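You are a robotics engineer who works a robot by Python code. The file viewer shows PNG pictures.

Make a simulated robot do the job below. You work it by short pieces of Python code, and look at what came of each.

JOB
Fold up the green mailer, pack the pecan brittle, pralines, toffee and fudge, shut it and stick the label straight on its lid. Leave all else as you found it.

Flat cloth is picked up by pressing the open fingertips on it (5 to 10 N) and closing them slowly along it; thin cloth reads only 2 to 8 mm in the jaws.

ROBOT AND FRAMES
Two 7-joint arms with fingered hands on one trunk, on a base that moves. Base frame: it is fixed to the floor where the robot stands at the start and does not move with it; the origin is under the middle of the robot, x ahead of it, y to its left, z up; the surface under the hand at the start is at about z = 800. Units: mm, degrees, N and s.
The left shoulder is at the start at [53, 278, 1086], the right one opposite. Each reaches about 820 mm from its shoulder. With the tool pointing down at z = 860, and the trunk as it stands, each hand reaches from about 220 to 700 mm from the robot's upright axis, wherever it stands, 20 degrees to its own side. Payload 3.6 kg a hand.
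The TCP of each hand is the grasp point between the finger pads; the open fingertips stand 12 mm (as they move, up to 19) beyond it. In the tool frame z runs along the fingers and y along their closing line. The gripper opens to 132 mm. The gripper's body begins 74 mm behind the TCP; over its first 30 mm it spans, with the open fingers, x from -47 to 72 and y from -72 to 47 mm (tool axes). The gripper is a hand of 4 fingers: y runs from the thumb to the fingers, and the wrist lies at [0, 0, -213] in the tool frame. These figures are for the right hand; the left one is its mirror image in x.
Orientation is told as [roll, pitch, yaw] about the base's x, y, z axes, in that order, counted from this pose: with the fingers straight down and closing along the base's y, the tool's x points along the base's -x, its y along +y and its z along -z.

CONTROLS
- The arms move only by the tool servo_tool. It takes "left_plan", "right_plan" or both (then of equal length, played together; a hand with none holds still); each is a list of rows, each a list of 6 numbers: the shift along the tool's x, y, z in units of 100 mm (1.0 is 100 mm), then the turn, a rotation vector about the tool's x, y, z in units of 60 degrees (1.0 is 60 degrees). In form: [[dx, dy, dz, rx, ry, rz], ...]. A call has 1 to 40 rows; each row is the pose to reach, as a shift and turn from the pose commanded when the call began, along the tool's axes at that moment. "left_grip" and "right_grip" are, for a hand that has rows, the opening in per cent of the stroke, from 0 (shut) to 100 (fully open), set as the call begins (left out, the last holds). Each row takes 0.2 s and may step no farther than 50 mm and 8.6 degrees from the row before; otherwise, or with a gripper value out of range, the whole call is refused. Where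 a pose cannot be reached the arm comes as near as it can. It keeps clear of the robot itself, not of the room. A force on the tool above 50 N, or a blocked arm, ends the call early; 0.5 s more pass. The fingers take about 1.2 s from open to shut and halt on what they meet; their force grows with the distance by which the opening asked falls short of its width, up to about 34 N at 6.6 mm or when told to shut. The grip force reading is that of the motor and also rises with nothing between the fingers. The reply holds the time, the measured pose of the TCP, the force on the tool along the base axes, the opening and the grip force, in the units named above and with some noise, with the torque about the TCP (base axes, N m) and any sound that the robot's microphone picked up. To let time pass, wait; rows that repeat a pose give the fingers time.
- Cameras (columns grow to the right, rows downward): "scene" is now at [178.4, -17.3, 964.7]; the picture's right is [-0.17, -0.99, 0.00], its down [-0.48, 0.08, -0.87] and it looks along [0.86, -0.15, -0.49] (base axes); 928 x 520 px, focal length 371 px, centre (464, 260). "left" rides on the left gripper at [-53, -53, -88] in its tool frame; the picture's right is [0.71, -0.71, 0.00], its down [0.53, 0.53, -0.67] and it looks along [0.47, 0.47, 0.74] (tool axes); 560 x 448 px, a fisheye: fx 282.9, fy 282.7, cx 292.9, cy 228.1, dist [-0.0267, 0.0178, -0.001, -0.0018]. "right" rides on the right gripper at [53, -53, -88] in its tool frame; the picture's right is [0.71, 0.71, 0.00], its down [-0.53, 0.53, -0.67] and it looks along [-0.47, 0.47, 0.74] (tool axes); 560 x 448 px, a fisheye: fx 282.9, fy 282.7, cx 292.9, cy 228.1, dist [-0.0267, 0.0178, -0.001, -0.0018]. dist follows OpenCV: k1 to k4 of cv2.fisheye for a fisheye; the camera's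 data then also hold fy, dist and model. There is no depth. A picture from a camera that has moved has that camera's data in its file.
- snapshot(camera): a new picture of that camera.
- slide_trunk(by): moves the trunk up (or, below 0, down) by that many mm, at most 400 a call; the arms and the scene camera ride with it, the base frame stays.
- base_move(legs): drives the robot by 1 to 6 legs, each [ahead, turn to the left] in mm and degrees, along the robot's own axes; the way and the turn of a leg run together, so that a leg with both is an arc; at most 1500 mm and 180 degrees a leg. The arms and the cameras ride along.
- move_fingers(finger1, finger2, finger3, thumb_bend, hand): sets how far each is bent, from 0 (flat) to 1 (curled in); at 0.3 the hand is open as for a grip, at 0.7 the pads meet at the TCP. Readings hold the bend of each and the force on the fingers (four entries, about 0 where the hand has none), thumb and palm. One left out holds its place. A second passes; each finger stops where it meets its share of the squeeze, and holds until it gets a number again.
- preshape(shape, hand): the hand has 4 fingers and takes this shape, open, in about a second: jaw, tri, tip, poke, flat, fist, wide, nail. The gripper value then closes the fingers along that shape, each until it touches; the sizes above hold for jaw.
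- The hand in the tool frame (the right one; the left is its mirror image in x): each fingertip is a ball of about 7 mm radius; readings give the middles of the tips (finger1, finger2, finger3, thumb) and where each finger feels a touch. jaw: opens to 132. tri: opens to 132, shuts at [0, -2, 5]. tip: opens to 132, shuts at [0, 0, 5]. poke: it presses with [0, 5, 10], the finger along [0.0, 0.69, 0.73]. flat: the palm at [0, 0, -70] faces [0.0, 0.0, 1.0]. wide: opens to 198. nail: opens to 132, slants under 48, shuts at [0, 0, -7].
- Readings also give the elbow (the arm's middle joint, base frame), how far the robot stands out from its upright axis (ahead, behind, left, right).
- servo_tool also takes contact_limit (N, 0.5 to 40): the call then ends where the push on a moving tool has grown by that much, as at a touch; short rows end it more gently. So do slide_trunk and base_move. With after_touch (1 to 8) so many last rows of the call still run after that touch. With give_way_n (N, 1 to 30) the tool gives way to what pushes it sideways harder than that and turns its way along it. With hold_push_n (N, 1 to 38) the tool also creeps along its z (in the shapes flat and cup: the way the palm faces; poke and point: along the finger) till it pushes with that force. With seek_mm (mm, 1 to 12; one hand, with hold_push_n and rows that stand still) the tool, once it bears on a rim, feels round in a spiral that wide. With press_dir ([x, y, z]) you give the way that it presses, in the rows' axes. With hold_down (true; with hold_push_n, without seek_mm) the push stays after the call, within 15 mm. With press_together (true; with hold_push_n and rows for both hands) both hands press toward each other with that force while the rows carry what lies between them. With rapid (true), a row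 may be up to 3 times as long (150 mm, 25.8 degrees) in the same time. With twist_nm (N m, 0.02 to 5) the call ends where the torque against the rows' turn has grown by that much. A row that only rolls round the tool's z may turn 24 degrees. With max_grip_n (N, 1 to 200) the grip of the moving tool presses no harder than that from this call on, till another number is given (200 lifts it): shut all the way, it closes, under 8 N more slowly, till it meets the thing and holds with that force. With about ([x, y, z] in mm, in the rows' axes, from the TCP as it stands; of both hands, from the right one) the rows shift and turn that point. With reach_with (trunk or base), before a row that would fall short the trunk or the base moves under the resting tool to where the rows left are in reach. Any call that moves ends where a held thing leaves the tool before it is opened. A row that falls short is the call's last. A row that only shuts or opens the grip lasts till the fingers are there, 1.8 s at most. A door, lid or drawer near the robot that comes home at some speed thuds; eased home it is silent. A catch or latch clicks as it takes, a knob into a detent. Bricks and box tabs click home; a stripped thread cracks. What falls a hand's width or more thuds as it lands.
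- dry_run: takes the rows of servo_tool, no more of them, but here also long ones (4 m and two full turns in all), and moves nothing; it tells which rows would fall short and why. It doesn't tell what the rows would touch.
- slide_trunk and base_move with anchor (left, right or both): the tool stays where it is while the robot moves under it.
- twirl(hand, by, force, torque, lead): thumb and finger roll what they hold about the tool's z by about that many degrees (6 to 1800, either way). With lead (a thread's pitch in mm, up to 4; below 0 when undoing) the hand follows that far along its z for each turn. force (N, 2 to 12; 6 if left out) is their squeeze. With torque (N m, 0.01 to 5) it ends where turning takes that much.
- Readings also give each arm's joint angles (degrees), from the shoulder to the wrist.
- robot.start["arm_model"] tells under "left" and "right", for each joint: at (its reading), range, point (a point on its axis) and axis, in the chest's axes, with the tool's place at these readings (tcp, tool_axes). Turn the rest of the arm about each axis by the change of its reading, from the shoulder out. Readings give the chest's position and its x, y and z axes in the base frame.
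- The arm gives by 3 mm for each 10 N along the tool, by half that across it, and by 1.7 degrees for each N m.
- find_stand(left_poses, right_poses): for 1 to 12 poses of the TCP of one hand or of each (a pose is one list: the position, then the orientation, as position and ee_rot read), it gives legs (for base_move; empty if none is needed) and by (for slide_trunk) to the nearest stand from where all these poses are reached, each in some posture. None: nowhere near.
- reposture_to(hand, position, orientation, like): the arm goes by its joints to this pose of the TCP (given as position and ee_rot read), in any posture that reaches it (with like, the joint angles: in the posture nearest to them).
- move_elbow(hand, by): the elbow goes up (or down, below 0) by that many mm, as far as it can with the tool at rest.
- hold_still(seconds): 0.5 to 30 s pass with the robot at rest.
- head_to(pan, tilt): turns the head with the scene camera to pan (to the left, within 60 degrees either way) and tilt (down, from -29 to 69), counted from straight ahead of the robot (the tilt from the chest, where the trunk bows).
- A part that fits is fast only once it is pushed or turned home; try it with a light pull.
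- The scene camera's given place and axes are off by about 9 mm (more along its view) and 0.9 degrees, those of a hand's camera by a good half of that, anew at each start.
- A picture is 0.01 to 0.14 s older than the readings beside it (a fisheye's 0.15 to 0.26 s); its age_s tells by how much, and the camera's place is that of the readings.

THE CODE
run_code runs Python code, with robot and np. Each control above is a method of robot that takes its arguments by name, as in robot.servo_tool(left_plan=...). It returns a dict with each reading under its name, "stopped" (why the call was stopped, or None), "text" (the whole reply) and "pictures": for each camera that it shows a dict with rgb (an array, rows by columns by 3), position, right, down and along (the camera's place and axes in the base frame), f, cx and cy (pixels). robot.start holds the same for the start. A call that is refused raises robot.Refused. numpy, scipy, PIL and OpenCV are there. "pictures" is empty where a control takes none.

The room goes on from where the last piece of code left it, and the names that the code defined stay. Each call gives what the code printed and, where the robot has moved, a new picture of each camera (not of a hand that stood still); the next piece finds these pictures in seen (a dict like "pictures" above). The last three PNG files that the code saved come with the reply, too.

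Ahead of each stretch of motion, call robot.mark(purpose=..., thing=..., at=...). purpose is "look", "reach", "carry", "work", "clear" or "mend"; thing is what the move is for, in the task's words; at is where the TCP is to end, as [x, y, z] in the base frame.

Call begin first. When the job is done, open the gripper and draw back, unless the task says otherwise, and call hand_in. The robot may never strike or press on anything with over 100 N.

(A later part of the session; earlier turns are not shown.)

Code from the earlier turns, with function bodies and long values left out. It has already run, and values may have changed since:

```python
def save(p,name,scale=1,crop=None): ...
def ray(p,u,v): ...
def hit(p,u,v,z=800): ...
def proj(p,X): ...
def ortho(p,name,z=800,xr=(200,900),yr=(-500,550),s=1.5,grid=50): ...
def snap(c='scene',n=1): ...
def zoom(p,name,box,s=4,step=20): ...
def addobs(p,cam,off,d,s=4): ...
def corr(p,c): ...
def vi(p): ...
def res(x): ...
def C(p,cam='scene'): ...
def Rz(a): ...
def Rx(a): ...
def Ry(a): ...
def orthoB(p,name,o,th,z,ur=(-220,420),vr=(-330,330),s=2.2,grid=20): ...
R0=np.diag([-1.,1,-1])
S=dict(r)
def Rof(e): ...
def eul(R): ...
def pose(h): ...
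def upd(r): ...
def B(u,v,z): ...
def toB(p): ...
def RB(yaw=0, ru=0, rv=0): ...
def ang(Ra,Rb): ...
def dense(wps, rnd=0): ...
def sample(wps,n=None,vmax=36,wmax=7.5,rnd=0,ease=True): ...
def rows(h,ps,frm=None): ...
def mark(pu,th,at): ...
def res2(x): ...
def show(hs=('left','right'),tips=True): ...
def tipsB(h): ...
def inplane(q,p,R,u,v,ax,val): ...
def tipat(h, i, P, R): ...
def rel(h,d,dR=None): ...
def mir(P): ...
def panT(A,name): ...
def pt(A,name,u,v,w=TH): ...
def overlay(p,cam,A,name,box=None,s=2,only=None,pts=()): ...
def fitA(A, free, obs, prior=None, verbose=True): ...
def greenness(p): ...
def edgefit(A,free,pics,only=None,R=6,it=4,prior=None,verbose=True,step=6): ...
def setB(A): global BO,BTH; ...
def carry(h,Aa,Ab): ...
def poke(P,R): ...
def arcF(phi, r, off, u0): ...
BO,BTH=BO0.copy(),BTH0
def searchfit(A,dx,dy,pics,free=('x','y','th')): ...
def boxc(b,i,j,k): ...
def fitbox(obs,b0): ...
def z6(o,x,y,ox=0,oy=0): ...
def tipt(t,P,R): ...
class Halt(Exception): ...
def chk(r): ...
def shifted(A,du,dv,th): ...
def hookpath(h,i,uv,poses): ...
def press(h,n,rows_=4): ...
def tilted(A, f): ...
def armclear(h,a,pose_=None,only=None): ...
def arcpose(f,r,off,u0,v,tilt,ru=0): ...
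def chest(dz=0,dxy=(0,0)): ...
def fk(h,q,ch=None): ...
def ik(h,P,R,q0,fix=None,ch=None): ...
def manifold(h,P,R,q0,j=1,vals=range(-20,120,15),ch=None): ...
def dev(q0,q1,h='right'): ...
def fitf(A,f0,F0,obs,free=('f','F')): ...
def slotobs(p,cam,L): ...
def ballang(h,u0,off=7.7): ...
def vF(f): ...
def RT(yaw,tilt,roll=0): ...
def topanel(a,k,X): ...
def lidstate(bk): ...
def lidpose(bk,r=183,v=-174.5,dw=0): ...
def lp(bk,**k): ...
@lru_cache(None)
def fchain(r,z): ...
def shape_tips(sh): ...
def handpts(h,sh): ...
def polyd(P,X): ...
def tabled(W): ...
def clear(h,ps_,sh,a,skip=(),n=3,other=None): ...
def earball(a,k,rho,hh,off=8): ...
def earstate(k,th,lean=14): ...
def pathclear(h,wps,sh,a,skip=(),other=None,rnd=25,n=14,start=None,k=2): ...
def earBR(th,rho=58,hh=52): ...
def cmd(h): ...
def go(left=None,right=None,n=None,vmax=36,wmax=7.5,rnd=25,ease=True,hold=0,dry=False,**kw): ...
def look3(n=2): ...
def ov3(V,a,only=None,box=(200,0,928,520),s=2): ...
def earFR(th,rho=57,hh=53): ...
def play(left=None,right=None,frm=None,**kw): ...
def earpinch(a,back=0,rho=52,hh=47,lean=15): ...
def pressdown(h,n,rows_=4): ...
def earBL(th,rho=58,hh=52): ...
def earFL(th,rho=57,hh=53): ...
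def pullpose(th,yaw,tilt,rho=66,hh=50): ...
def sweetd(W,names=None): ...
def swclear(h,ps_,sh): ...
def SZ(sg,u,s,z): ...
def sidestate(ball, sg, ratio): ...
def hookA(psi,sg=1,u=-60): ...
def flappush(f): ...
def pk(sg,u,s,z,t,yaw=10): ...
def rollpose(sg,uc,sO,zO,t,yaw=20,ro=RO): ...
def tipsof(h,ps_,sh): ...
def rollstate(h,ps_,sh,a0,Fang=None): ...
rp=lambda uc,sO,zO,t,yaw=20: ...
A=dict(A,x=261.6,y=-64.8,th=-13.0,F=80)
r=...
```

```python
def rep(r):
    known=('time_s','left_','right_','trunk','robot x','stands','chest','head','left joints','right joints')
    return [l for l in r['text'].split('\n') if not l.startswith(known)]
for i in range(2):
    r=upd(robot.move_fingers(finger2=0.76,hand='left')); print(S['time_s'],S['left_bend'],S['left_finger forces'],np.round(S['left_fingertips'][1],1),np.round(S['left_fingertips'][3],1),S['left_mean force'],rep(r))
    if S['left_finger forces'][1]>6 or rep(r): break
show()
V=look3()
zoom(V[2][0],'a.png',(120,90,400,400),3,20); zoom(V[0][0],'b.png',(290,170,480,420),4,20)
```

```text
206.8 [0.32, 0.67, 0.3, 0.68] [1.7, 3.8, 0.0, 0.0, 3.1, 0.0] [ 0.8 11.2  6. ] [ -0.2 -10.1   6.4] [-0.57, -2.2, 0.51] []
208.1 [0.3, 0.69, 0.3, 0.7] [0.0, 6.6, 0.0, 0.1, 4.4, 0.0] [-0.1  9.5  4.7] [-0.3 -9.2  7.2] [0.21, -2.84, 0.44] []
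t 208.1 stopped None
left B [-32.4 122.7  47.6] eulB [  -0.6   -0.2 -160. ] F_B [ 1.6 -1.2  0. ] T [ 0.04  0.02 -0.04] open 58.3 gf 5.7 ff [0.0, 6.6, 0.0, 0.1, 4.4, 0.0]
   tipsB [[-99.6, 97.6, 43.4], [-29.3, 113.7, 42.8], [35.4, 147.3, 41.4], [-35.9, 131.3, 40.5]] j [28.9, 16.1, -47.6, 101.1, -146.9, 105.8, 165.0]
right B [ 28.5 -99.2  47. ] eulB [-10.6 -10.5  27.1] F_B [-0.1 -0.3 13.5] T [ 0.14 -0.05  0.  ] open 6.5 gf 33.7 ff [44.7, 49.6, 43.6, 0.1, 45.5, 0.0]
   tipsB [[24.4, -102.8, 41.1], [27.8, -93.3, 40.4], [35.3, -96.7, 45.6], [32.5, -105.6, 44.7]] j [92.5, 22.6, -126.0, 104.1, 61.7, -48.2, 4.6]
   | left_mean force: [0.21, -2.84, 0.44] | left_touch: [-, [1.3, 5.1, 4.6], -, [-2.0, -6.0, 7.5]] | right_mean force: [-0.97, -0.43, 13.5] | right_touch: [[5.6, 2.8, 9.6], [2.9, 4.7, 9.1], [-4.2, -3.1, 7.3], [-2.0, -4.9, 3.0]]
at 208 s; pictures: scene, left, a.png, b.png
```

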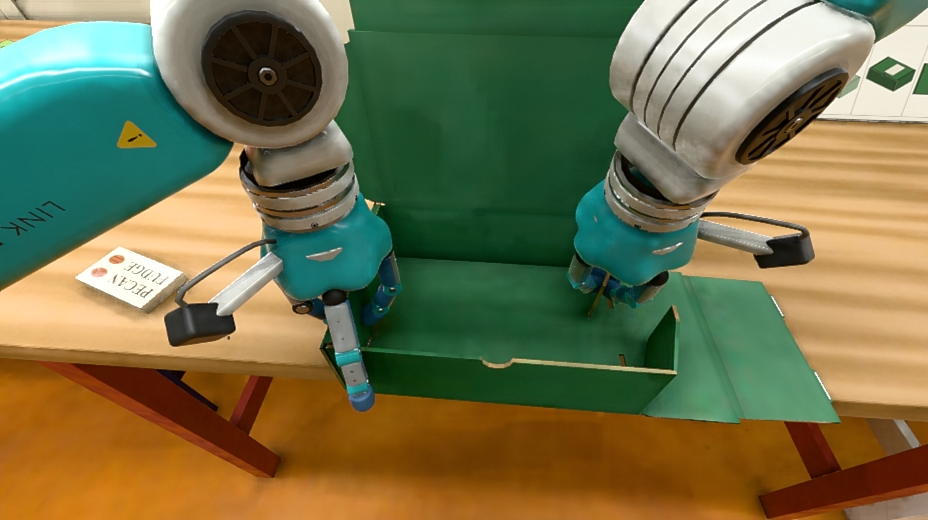

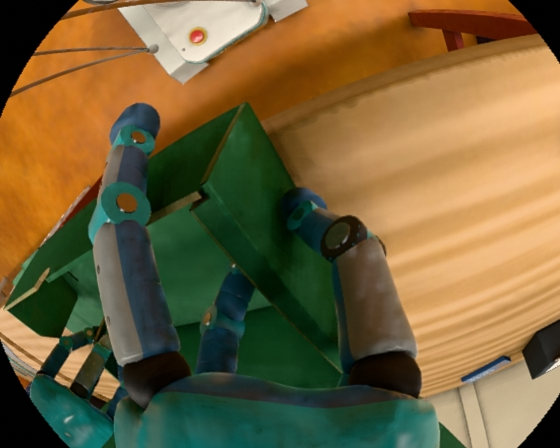

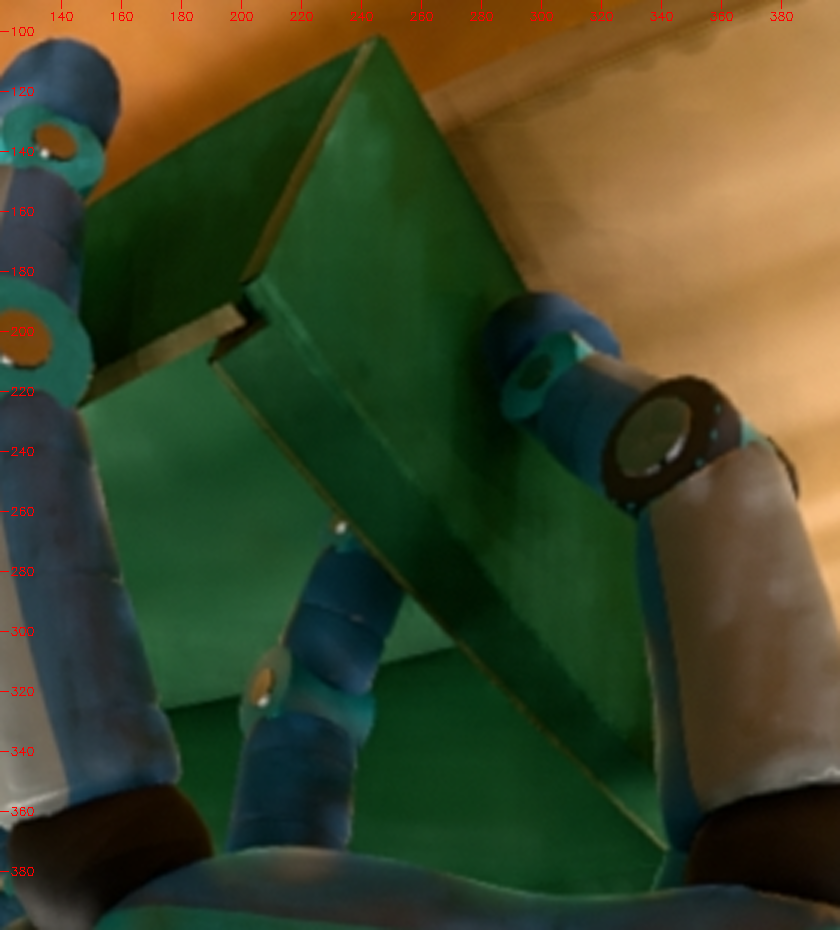

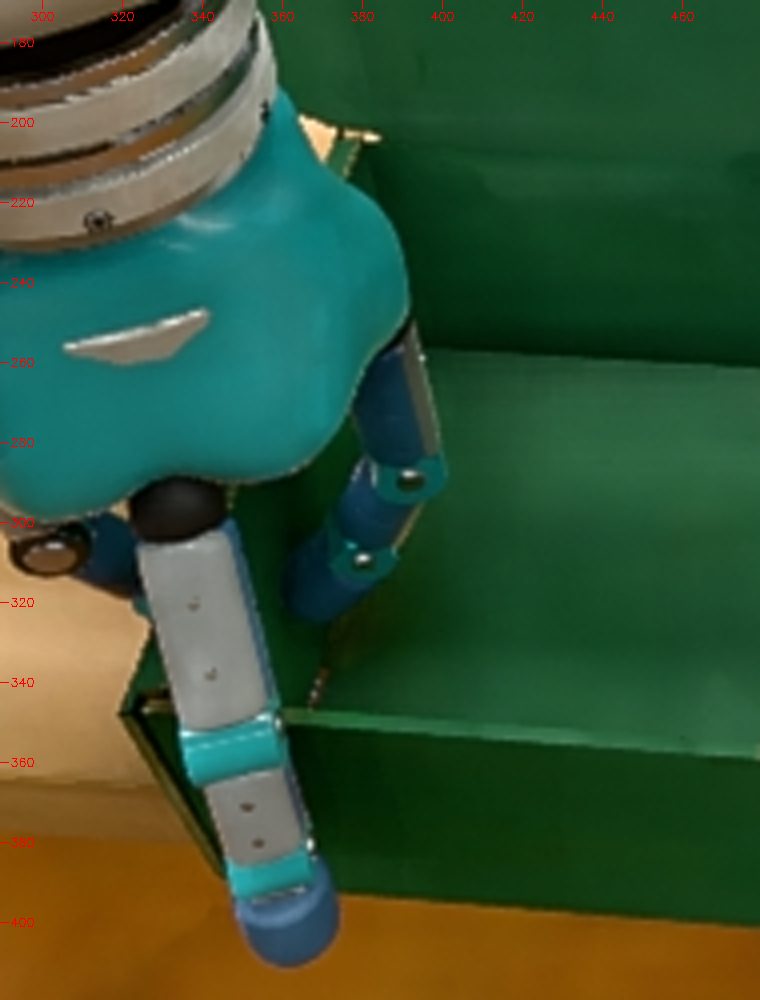

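```python
a=edgefit(dict(A,SL=90,TL=55,IL=127,F=89,eFL=90,eBL=90),['x','y','th','F','SL'],V,R=5,it=5)
A=dict(a); setB(A)
Rh=('right',pose('right'),0)
p,R=pose('left'); TT=np.array(S['left_fingertips']); mid=p+R@((TT[1]+TT[3])/2); print('pinch',toB(mid).round(1))
SHP=[(72,5.5),(9.5,5),(72,6),(9.5,6)]
vm=toB(mid)[1]
def toppose(beta,yaw,uc,z,v=None,sg=1):
    R=RB(180+yaw if sg>0 else -yaw,0,-beta); return tipt([0,0,5.5],B(uc,vm if v is None else v,z),R)
for be,yaw,uc,z in [(0,20,-32.5,42),(15,20,-34,43),(30,19,-35,46),(42,14,-36,48),(44,0,-37,48),(44,0,-37,38)]:
    ps_=toppose(be,yaw,uc,z); T=tipsof('left',ps_,SHP)
    print(be,yaw,[toB(x).round(0).tolist() for x in T[[0,2]]],clear('left',ps_,SHP,A,skip=[('tip1',''),('tip3',''),('f3l2',''),('f1l2','')],n=5,other=Rh))
print(go(left=[toppose(15,20,-34,43),toppose(42,14,-36,48),toppose(44,0,-37,48),toppose(44,0,-37,38)],dry=True))
overlay(V[2][0],'left',A,'a.png',box=(120,90,400,400),s=3,only=['SL','TL','IL','F'])
```

```text
{'x': 261.9, 'y': -64.2, 'th': -13.2, 'F': 90.8, 'SL': 95.8} n {'Bk': 16, 'F': 127, 'IL': 7, 'IR': 61, 'SL': 23, 'SR': 43, 'TL': 2, 'TR': 4, 'base': 86, 'dL': 4, 'dR': 5, 'eBL': 9, 'eBR': 15, 'eFL': 2, 'eFR': 36, 'lid': 3, 'tuck': 0} med 1.02
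pinch [-33.3 121.7  41.6]
0 20 [[-100.0, 97.0, 42.0], [35.0, 146.0, 42.0]] [(-2.2, 'IL', 'tip1'), (-0.7, 'eFL', 'tip3'), (-0.1, 'SL', 'tip3'), (5.0, 'F', 'f0l1'), (10.0, 'TL', 'f0l0')]
15 20 [[-99.0, 97.0, 25.0], [31.0, 146.0, 60.0]] [(-2.5, 'IL', 'tip1'), (-0.7, 'eFL', 'tip3'), (-0.1, 'SL', 'tip3'), (11.1, 'F', 'f0l0'), (14.0, 'TL', 'f1l1')]
30 19 [[-94.0, 98.0, 12.0], [24.0, 145.0, 80.0]] [(-2.9, 'IL', 'tip1'), (-0.6, 'eFL', 'tip3'), (0.2, 'SL', 'tip3'), (5.8, 'F', 'tip0'), (9.7, 'base', 'tip0')]
42 14 [[-88.0, 104.0, 1.0], [16.0, 139.0, 94.0]] [(-2.9, 'IL', 'tip1'), (-0.4, 'F', 'tip0'), (-0.4, 'base', 'tip0'), (-0.4, 'eFL', 'tip3'), (0.7, 'SL', 'tip3')]
44 0 [[-89.0, 122.0, -2.0], [15.0, 122.0, 98.0]] [(-2.4, 'IL', 'tip1'), (-0.1, 'eFL', 'tip3'), (0.4, 'F', 'f1l0'), (0.9, 'base', 'tip0'), (1.1, 'SL', 'tip3')]
44 0 [[-89.0, 122.0, -12.0], [15.0, 122.0, 88.0]] [(-5.2, 'F', 'f1l0'), (-1.1, 'IL', 'tip1'), (-0.1, 'eFL', 'tip3'), (0.1, 'SL', 'tip3'), (1.3, 'TL', 'tip2')]
left hand would fall short: row 5, 6, 7, 8, 9, 10, 11 (row 5: joint 5, 7 at its end (1 is at the shoulder); short by 3.0 mm and 8.0 degrees; another posture of the arm reaches the last pose; with reach_with the robot looks for a place from which the rows are in reach)
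left fingertips at the last pose, as now bent (base frame): [[203.0, 75.0, 789.0], [251.0, 55.0, 839.0], [305.0, 51.0, 889.0], [258.0, 74.0, 837.0]]
at 208 s; pictures: scene, a.png
```

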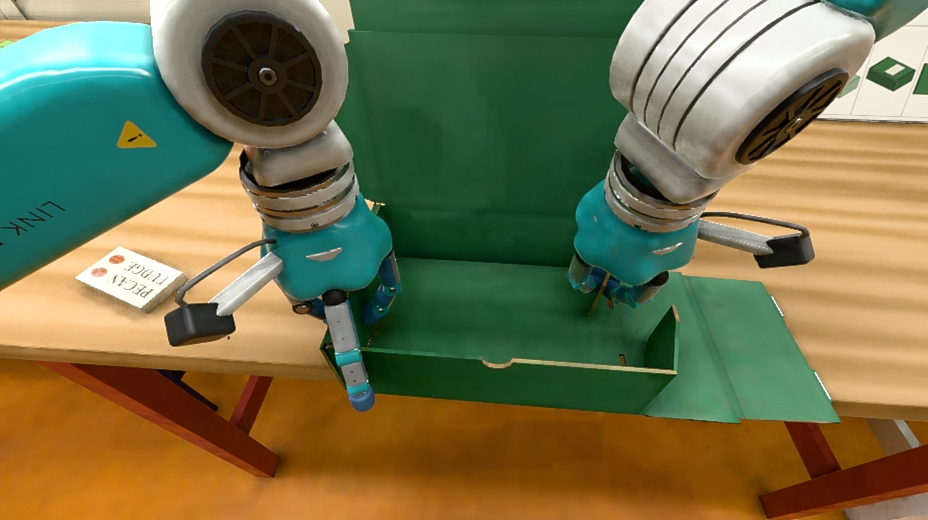

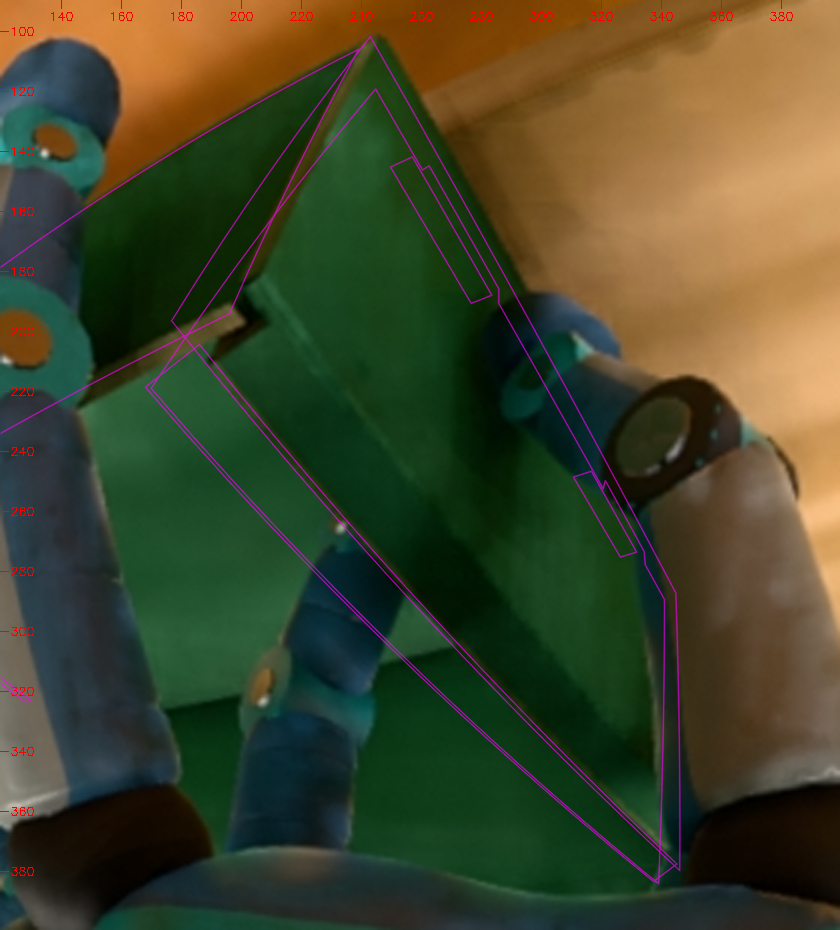

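```python
lc=V[2][0]
a=fitA(dict(A,SL=90,TL=55,IL=127),['SL','TL'],[(lc,'left','SL',-80.6,205,201,185),(lc,'left','TL',-77,211.5,191,210),(lc,'left','TL',-77,205,208,196)])
A=dict(A,SL=90,TL=60,IL=122,F=89,Bk=91.3,eBL=90,eFL=90)
Lh=('left',pose('left'),SHP)
def toppress(z,u=30,s=5,t=60,yaw=0):
    R=Rz(BTH+yaw)@Rx(t)@Rz(45)@R0
    low=(np.array([7,0,5.])+np.array([0,-7,5.]))/2
    return tipt(low,SZ(1,u,s,z),R)
for u,t,yaw in ((30,60,0),(33,60,-8),(36,62,-12),(38,66,-12)):
    ps_=toppress(86,u,5,t,yaw); print(u,t,yaw,toB(ps_[0]).round(0),clear('right',ps_,0,A,skip=[('tip','TL'),('tip','IL'),('tip','SL'),('tip','eBL')],n=6,other=Lh))
print(go(right=[rel('right',(-12,-3,50)),toppress(110,36,60,50,-10),toppress(100,36,5,62,-12),toppress(86,36,5,62,-12)],dry=True))
```

```text
{'SL': 89.6, 'TL': 53.3} res [-0.4  0.8 -0.3  0.6  1.7 -1.5]
30 60 0 [ 30. 120.  93.] [(-7.4, 'other', 'f1l1'), (-7.2, 'lid', 'wrist'), (-2.8, 'IL', 'f0l2'), (-2.8, 'TL', 'f0l2'), (3.7, 'SL', 'f0l2'), (3.9, 'tuck', 'wrist')]
33 60 -8 [ 33. 120.  93.] [(-9.1, 'other', 'f1l1'), (-3.7, 'IL', 'f0l2'), (-3.7, 'TL', 'f0l2'), (2.7, 'SL', 'f0l2'), (6.8, 'eBL', 'f3l2'), (14.2, 'lid', 'palm')]
36 62 -12 [ 36. 120.  93.] [(-8.1, 'other', 'f1l1'), (-4.3, 'IL', 'f0l2'), (-4.3, 'TL', 'f0l2'), (2.1, 'SL', 'f0l2'), (6.5, 'eBL', 'f0l2'), (16.0, 'lid', 'f2l1')]
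38 66 -12 [ 37. 119.  93.] [(-5.0, 'other', 'f1l1'), (-4.6, 'IL', 'f0l2'), (-4.6, 'TL', 'f0l2'), (1.8, 'SL', 'f0l2'), (6.0, 'eBL', 'f0l2'), (14.5, 'lid', 'f2l1')]
every row is in reach
right fingertips at the last pose, as now bent (base frame): [[322.0, 48.0, 885.0], [324.0, 53.0, 894.0], [331.0, 47.0, 894.0], [330.0, 43.0, 885.0]]
at 208 s; pictures: scene
```

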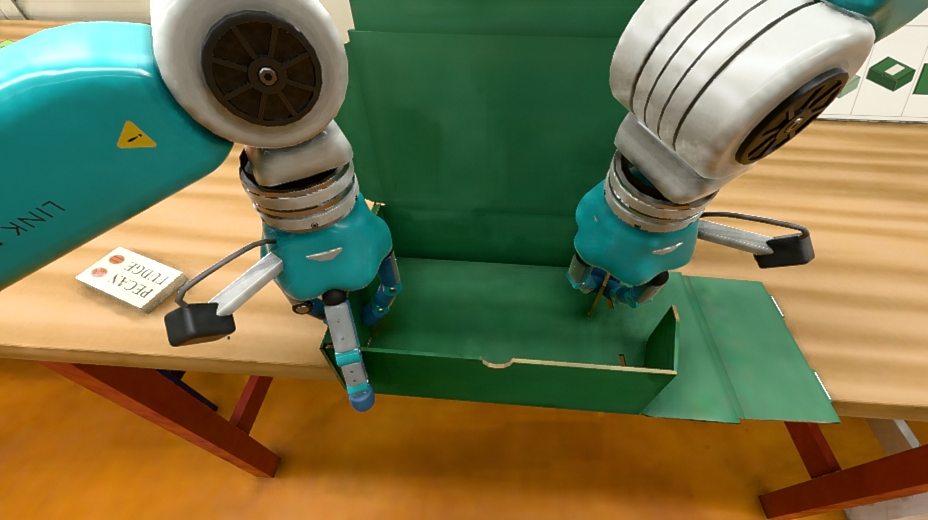

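```python
def toppress(z,u=30,s=5,t=60,yaw=0,ro=45):
    R=Rz(BTH+yaw)@Rx(t)@Rz(ro)@R0
    low=(np.array([7,0,5.])+np.array([0,-7,5.]))/2
    return tipt(low,SZ(1,u,s,z),R)
def Llean(t):
    p,R=pose('left'); Q=Rz(BTH)@Rx(-t)@Rz(-BTH); return (mid+Q@(p-mid),Q@R)
res=[]
for tl in (0,14):
  Lh=('left',Llean(tl),SHP)
  for u in (40,46,52):
    for t in (62,70,76):
      for yaw in (-8,-14,-20):
        c=min(clear('right',toppress(z,u,5,t,yaw),0,A,skip=[('','TL'),('','IL'),('','SL'),('','eBL')],n=1,other=Lh)[0] for z in (86,97)); res.append((c,tl,u,t,yaw))
for tl in (0,14): print(sorted([x for x in res if x[1]==tl],reverse=True)[:4])
print(clear('left',Llean(14),SHP,A,skip=[('tip1',''),('tip3',''),('f3l2',''),('f1l2','')],n=4))
```

```text
[((4.3, 'other', 'f1l0'), 0, 52, 76, -20), ((3.7, 'other', 'f1l1'), 0, 52, 70, -20), ((3.0, 'lid', 'f2l1'), 0, 52, 76, -14), ((2.9, 'other', 'f1l0'), 0, 52, 62, -20)]
[((9.0, 'other', 'f1l1'), 14, 46, 76, -20), ((9.0, 'lid', 'f2l1'), 14, 46, 76, -14), ((8.1, 'other', 'f1l1'), 14, 46, 70, -20), ((8.1, 'lid', 'f2l1'), 14, 46, 70, -14)]
[(-4.2, 'SL', 'tip3'), (-0.7, 'eFL', 'tip3'), (-0.1, 'IL', 'tip3'), (4.5, 'F', 'f0l1')]
at 208 s; pictures: none, as the robot has not moved
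```

```python
Lh=('left',pose('left'),SHP)
TPp=lambda z,s=4.5: toppress(z,54,s,71,-18)
p,R=pose('right'); up=(p-R[:,2]*46,R)
Rw=[toppress(122,30,130,40,-14,38),TPp(106,35),TPp(99)]
pathclear('right',Rw,0,A,n=10,k=2,other=Lh,start=up,rnd=20)
print(go(right=[up]+Rw+[TPp(82)],dry=True).split('\n')[0])
mark('reach','top of the left inner wall',TPp(99)[0])
c0=cmd('right')
s0=[(p,R),(p-R[:,2]*3,R),(p-R[:,2]*20,R),up]
r=play(right=s0,frm={'right':c0},right_grip=20); print(r['stopped'])
chk(go(right=Rw,vmax=30,rnd=20,right_grip=0)); show()
```

```text
0 [ 20. -79.  98.] [(23.5, 'eBR', 'tip3'), (29.6, 'lid', 'f2l1')]
  1 [ 22. -62. 105.] [(27.1, 'lid', 'f2l1'), (37.5, 'eBR', 'f3l2')]
  2 [ 25. -45. 112.] [(24.4, 'lid', 'f2l1'), (39.8, 'tuck', 'wrist')]
  3 [ 27. -28. 119.] [(21.7, 'lid', 'f2l1'), (35.2, 'tuck', 'wrist')]
  4 [ 30. -11. 125.] [(18.9, 'lid', 'f2l1'), (31.1, 'tuck', 'wrist')]
  5 [ 34.  10. 126.] [(15.6, 'lid', 'f2l1'), (30.3, 'tuck', 'wrist')]
  6 [ 40.  33. 122.] [(12.1, 'lid', 'f2l1'), (33.0, 'tuck', 'wrist')]
  7 [ 45.  57. 118.] [(8.5, 'lid', 'f2l1'), (28.3, 'eBR', 'cam')]
  8 [ 51.  82. 113.] [(4.8, 'lid', 'f2l1'), (21.0, 'Bk', 'f3l1')]
  9 [ 53. 119. 105.] [(3.0, 'lid', 'f2l1'), (5.9, 'IL', 'f0l2')]
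every row is in reach
None
t 212.4 stopped None
left B [-33.2 121.6  48.3] eulB [  -0.6   -0.3 -159.8] F_B [0.2 0.9 0.1] T [ 0.04  0.03 -0.03] open 58.4 gf 6.1 ff [0.0, 6.1, 0.0, 0.1, 6.1, 0.0]
   tipsB [[-100.3, 96.3, 44.3], [-31.0, 114.6, 43.8], [34.5, 146.6, 42.0], [-36.9, 132.9, 42.0]] j [29.1, 16.3, -47.9, 101.1, -146.6, 105.6, 165.3]
right B [ 52.9 118.6 106.3] eulB [ 63.8 -42.    0.3] F_B [-0.   0.5 -0.1] T [-0.    0.01 -0.01] open 0.0 gf 34.1 ff [0.0, 0.1, 0.0, 0.1, 0.1, 0.0]
   tipsB [[50.0, 122.9, 101.2], [51.9, 124.9, 107.2], [58.9, 124.0, 108.8], [56.3, 121.7, 102.4]] j [43.9, 24.3, -76.5, 87.9, -1.0, -8.4, 6.5]
   | left_touch: [-, [1.3, 2.1, 4.0], -, [-1.5, -8.5, 6.5]]
at 212 s; pictures: scene, right
```

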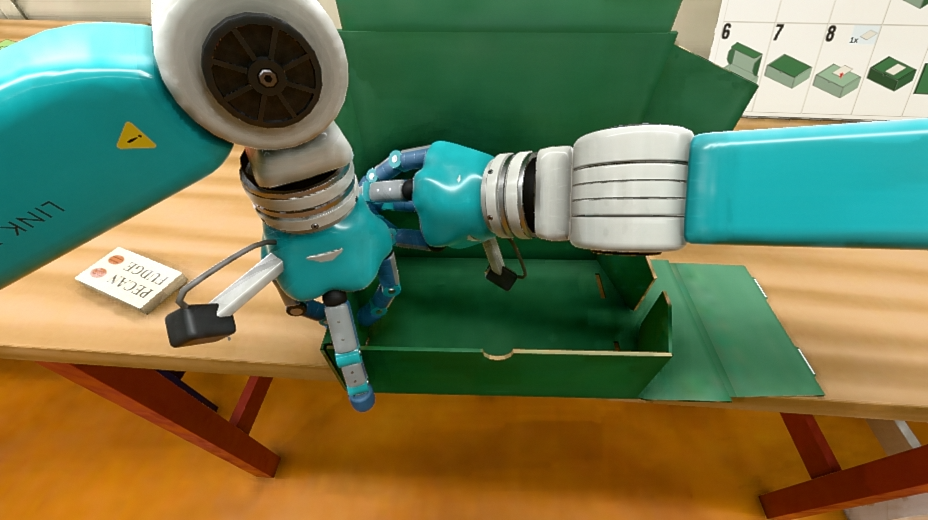

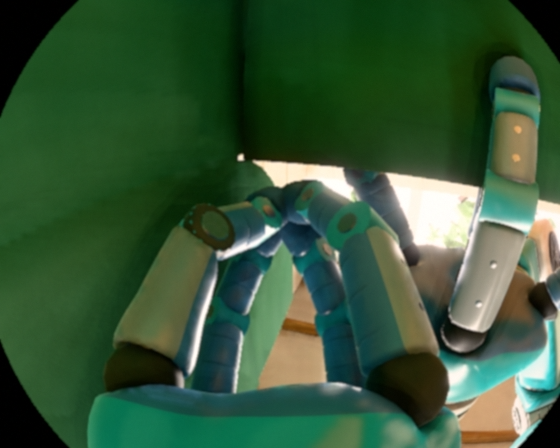

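```python
V=look3()
piv=B(-33.5,123,0)
def rotabout(A,piv,d):
    t=piv+Rz(d)@(np.array([A['x'],A['y'],800.])-piv); return dict(A,x=t[0],y=t[1],th=A['th']+d)
a=edgefit(dict(rotabout(A,piv,5),eBR=72,eFR=70),['x','y','th','F','Bk','lid','dR'],V,R=9,it=6); ov3(V,a,box=(0,0,928,520),s=1.6)
```

```text
{'x': 269.3, 'y': -61.0, 'th': -9.7, 'F': 92.1, 'Bk': 91.2, 'lid': -0.3, 'dR': -8.4} n {'Bk': 2, 'F': 91, 'IL': 16, 'IR': 64, 'SL': 25, 'SR': 40, 'TL': 16, 'TR': 4, 'base': 77, 'dL': 26, 'dR': 8, 'eBL': 1, 'eBR': 12, 'eFL': 2, 'eFR': 24, 'lid': 11, 'tuck': 4} med 0.85
at 212 s; pictures: a.png, b.png
```

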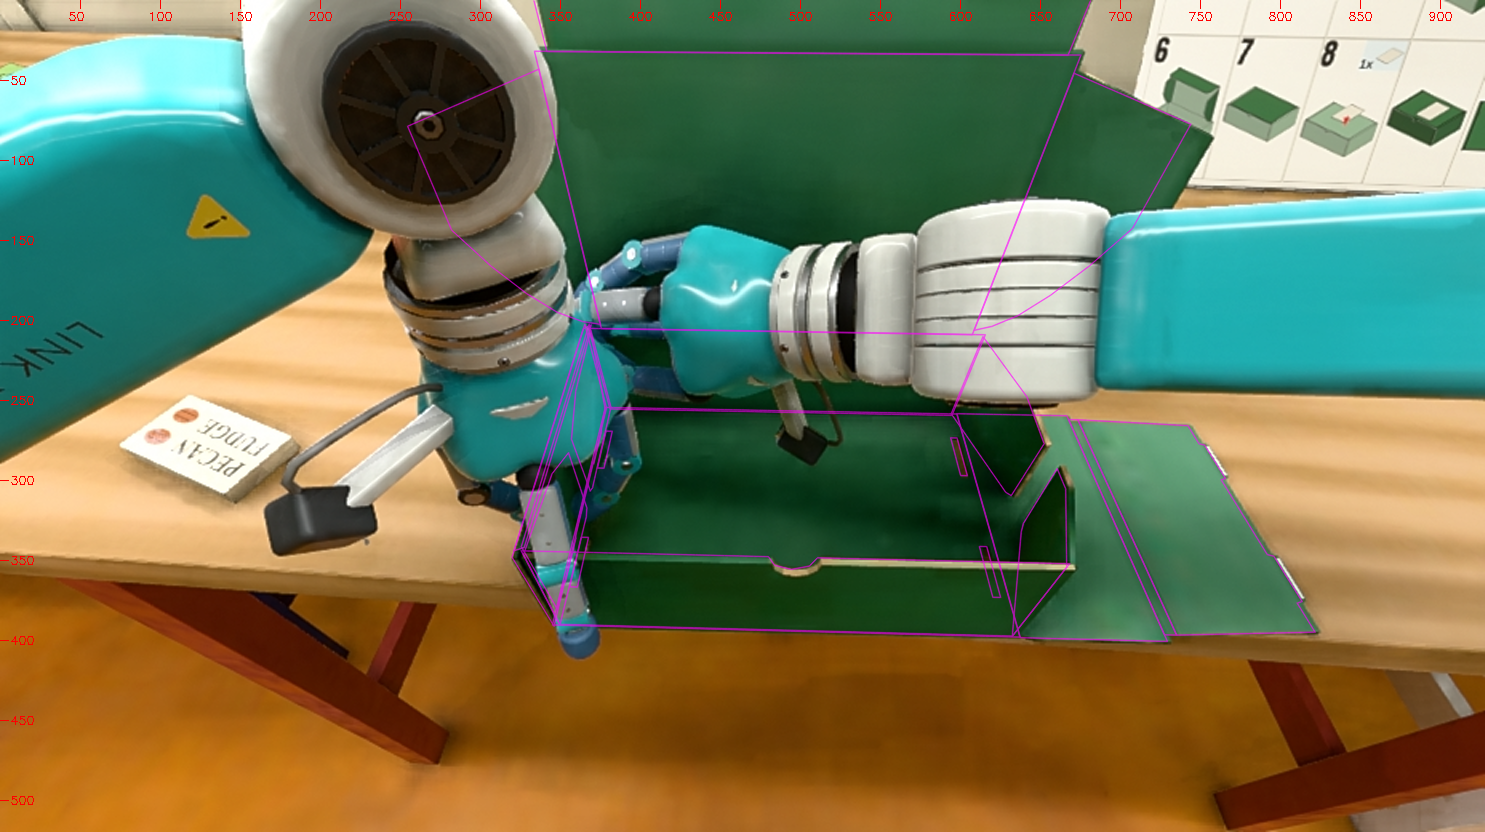

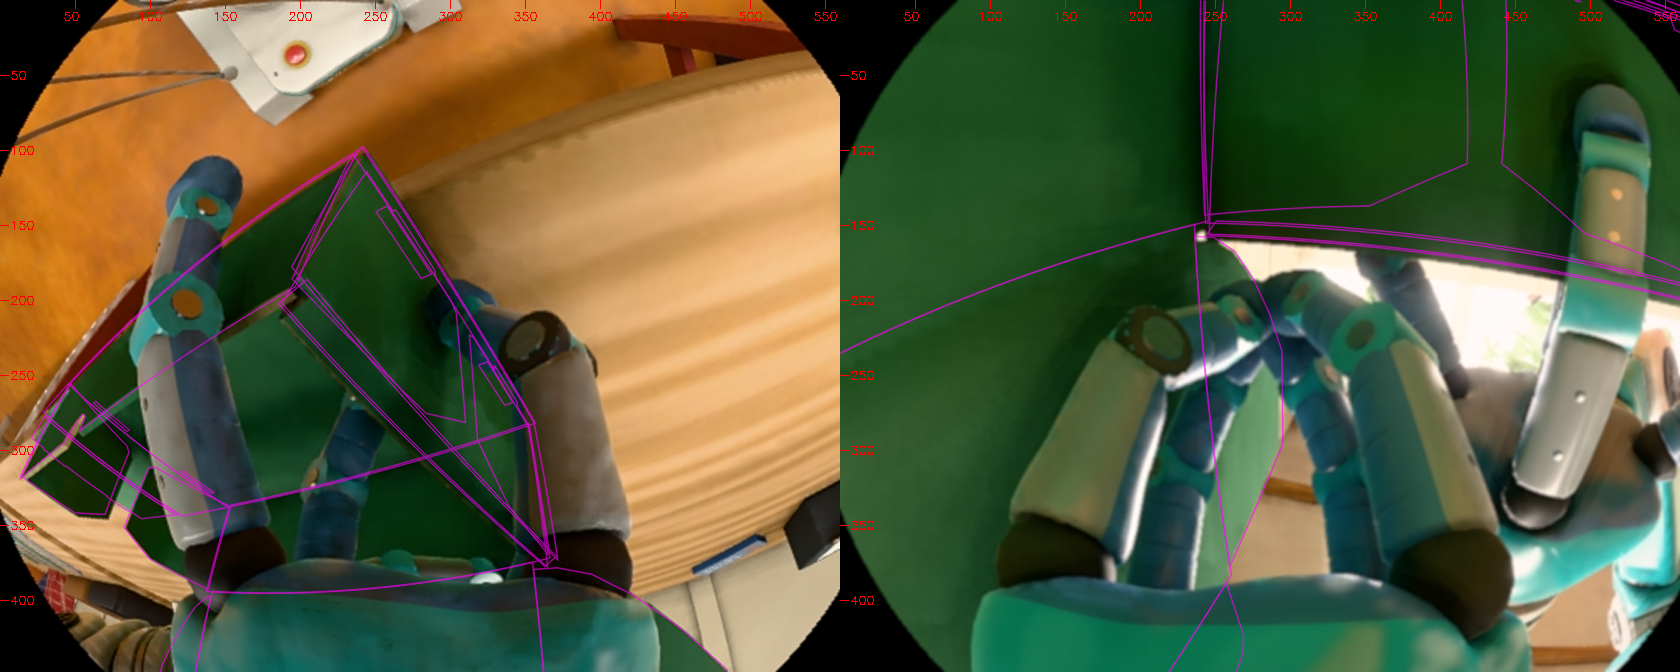

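```python
A=dict(a,F=90,dR=6,lid=-1); setB(A)
TPq=lambda z: toppress(z,54,6,71,-20.5)
print(toB(pose('right')[0]).round(1),toB(TPq(96)[0]).round(1),clear('right',TPq(88),0,A,skip=[('','TL'),('','IL'),('','SL'),('','eBL')],n=3,other=('left',pose('left'),SHP)))
mark('work','press the top of the left inner wall down',TPq(84)[0])
r=go(right=[TPq(95),TPq(80)],vmax=4,rnd=3,contact_limit=14,hold=2); show(); print(rep(r))
```

```text
[ 53.4 110.7 106.3] [ 52.9 117.9 102.3] [(1.7, 'lid', 'f2l1'), (3.2, 'other', 'f1l0'), (5.3, 'dL', 'f2l2')]
t 214.5 stopped stopped in row 8 (right hand): the force on the tool changed by as much as was asked; the commanded pose now lies on the row's line, as far along as the tool got
left B [-32.4 119.3  47.9] eulB [  -0.6   -0.3 -163.3] F_B [0.2 1.1 0.9] T [0.06 0.01 0.  ] open 58.3 gf 7.0 ff [0.1, 6.5, 0.0, 0.0, 6.2, 0.0]
   tipsB [[-100.9, 98.2, 43.9], [-30.6, 112.2, 43.4], [36.7, 140.0, 41.6], [-35.3, 130.8, 41.6]] j [29.0, 16.4, -47.9, 101.0, -146.5, 105.5, 165.2]
right B [ 52.3 117.8  97.2] eulB [ 64.4 -41.7  -2.9] F_B [ 1.  -1.1  2.7] T [0.01 0.02 0.02] open 0.0 gf 33.6 ff [0.0, 0.1, 0.0, 0.0, 0.0, 0.0]
   tipsB [[49.6, 122.4, 92.1], [51.6, 124.2, 98.2], [58.7, 122.1, 99.4], [55.9, 120.8, 93.3]] j [43.7, 22.3, -76.6, 84.3, -1.3, -5.9, 6.3]
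   | left_touch: [-, [1.4, 2.9, 3.5], -, [-0.3, -8.1, 7.1]] | stopped in row 8 (right hand): the force on the tool changed by as much as was asked; the commanded pose now lies on the row's line, as far along as the tool got
["stopped in row 8 (right hand): the force on the tool changed by as much as was asked; the commanded pose now lies on the row's line, as far along as the tool got"]
at 215 s; pictures: scene, right
```

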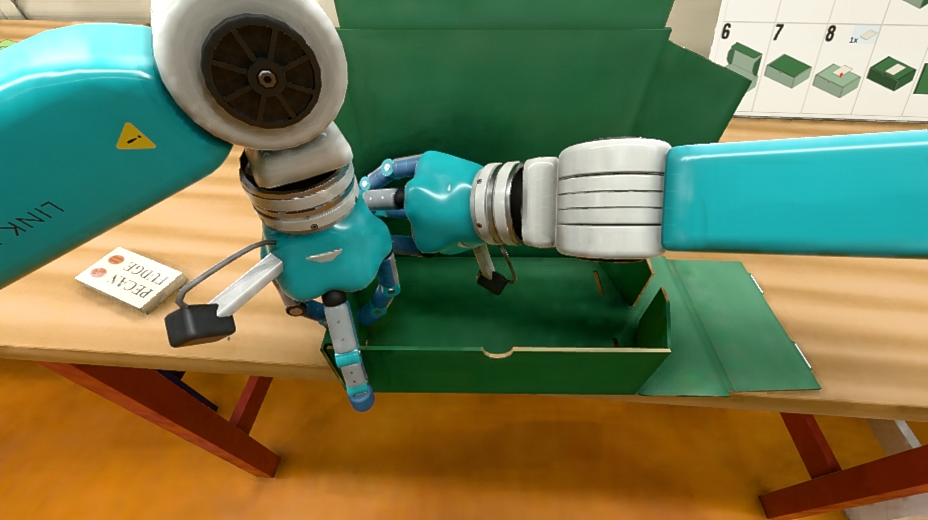

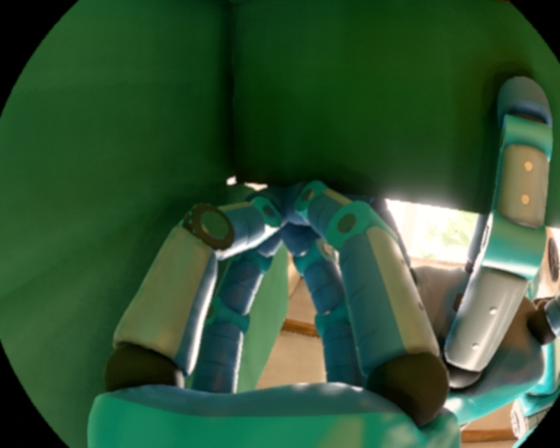

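```python
d=pose('right')[1].T@np.array([0,0,-1.])
r=upd(robot.servo_tool(right_plan=[[0,0,0,0,0,0]]*6,hold_push_n=22,press_dir=[round(float(x),4) for x in d])); show(); print(rep(r))
```

```text
t 216.0 stopped None
left B [-33.1 120.4  46.2] eulB [  -0.7   -0.2 -163.2] F_B [ 1.6  3.1 -0.3] T [ 0.05 -0.02 -0.05] open 58.3 gf 6.0 ff [0.1, 5.1, 0.1, 0.0, 7.6, 0.0]
   tipsB [[-101.6, 99.2, 42.0], [-30.9, 114.9, 41.9], [36.0, 141.2, 40.0], [-36.1, 131.9, 39.9]] j [29.0, 16.4, -47.9, 100.9, -146.6, 105.4, 165.1]
right B [ 53.5 122.2  96.1] eulB [ 65.4 -41.8  -3.4] F_B [-0.4 -3.  21.7] T [-0.01  0.24  0.03] open 0.0 gf 34.6 ff [0.1, 0.1, 0.0, 0.1, 0.1, 0.1]
   tipsB [[51.6, 126.2, 91.9], [52.8, 128.5, 97.2], [60.0, 126.4, 98.3], [57.1, 124.2, 91.6]] j [43.1, 21.6, -76.0, 82.8, -1.7, -4.2, 6.0]
   | left_mean force: [1.29, 1.73, -0.24] | left_touch: [-, [1.2, 2.1, 4.2], -, [-0.8, -7.5, 6.4]] | right_mean force: [-0.22, -2.79, 17.45] | heard: click, click
['heard: click, click']
at 216 s; pictures: scene
```

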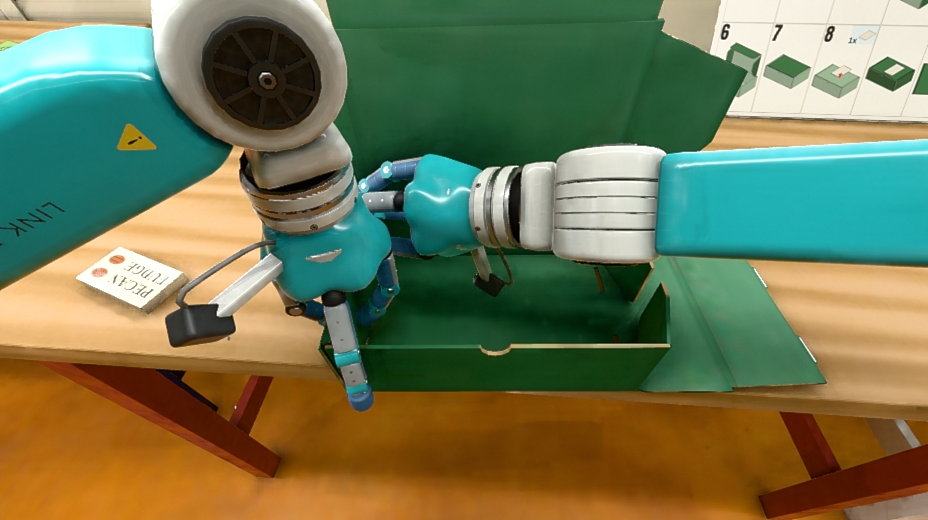

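```python
Lh=('left',pose('left'),SHP); p,R=pose('right')
Rw=[rel('right',(-2,-6,14)),(B(15,10,140),Rz(BTH-22)@Rx(62)@Rz(38)@R0),(B(-45,-200,125),RT(-22,52,0)@Rz(-10)),poke(B(-72,-305,70),RT(-24,47,-9))]
pathclear('right',Rw,0,dict(A,eBR=72,eFR=70),n=10,k=2,other=Lh,rnd=14)
print(go(right=Rw,dry=True).split('\n')[0])
mark('clear','left inner wall',Rw[-1][0])
chk(go(right=Rw,vmax=40,rnd=14))
chk(upd(robot.preshape(shape='poke',hand='right'))); show()
V=look3()
a=edgefit(dict(A,TL=85,IL=95,eBR=72,eFR=70),['x','y','th','F','Bk','lid','dR'],V,R=9,it=6); ov3(V,a,box=(0,0,928,520),s=1.6)
```

```text
0 [ 41.  86. 119.] [(11.6, 'other', 'f1l1'), (12.6, 'lid', 'f2l1')]
  1 [ 26.  42. 131.] [(26.1, 'lid', 'f2l1'), (35.8, 'other', 'f1l2')]
  2 [ 12.  -1. 139.] [(25.2, 'eFR', 'cam'), (29.9, 'F', 'cam')]
  3 [ -1. -47. 136.] [(30.8, 'eFR', 'cam'), (32.9, 'F', 'cam')]
  4 [-14. -92. 133.] [(45.0, 'eFR', 'f3l1'), (55.7, 'F', 'f0l1')]
  5 [ -27. -137.  129.] [(39.7, 'eFR', 'f3l2'), (53.0, 'F', 'f0l2')]
  6 [ -40. -183.  126.] [(54.8, 'eFR', 'tip3'), (69.7, 'F', 'f0l2')]
  7 [ -52. -226.  113.] [(82.1, 'eFR', 'tip1'), (92.7, 'IR', 'f3l2')]
  8 [ -64. -267.   94.] [(73.8, 'IR', 'f3l2'), (75.5, 'table', 'f3l2')]
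  9 [ -75. -309.   74.] [(56.8, 'table', 'f3l2'), (61.0, 'IR', 'tip3')]
every row is in reach
t 221.1 stopped None
left B [-32.6 119.6  47.6] eulB [  -0.6   -0.3 -163.3] F_B [ 0.9 -0.  -0.7] T [ 0.01  0.03 -0.03] open 58.3 gf 5.8 ff [0.0, 6.4, 0.0, 0.1, 6.1, 0.0]
   tipsB [[-101.2, 98.4, 43.6], [-30.8, 112.8, 43.8], [36.5, 140.2, 41.3], [-35.6, 131.1, 41.3]] j [29.0, 16.4, -47.9, 101.0, -146.6, 105.4, 165.2]
right B [ -77.1 -308.7   79.2] eulB [ 46.7  -6.6 -30.8] F_B [-0.1 -0.4 -0.1] T [-0.01 -0.    0.01] open 0.0 gf 0.0 ff [0.1, 0.0, 0.1, 0.0, 0.0, 0.1]
   tipsB [[-103.7, -314.7, 95.1], [-83.7, -312.0, 109.3], [-72.6, -331.8, 97.9], [-74.6, -304.3, 78.5]] j [7.0, 88.1, -61.9, 122.2, 21.0, -0.2, 20.9]
   | left_touch: [-, [0.3, 2.0, 3.5], -, [-1.4, -7.9, 7.2]]
{'x': 272.4, 'y': -60.3, 'th': -8.8, 'F': 90.9, 'Bk': 90.4, 'lid': -1.6, 'dR': 10.0} n {'Bk': 8, 'F': 139, 'IL': 33, 'IR': 107, 'SL': 54, 'SR': 67, 'TL': 21, 'TR': 5, 'base': 118, 'dL': 40, 'dR': 47, 'eBL': 7, 'eBR': 27, 'eFL': 14, 'eFR': 31, 'lid': 16, 'tuck': 9} med 0.74
at 221 s; pictures: scene, right, a.png, b.png
```

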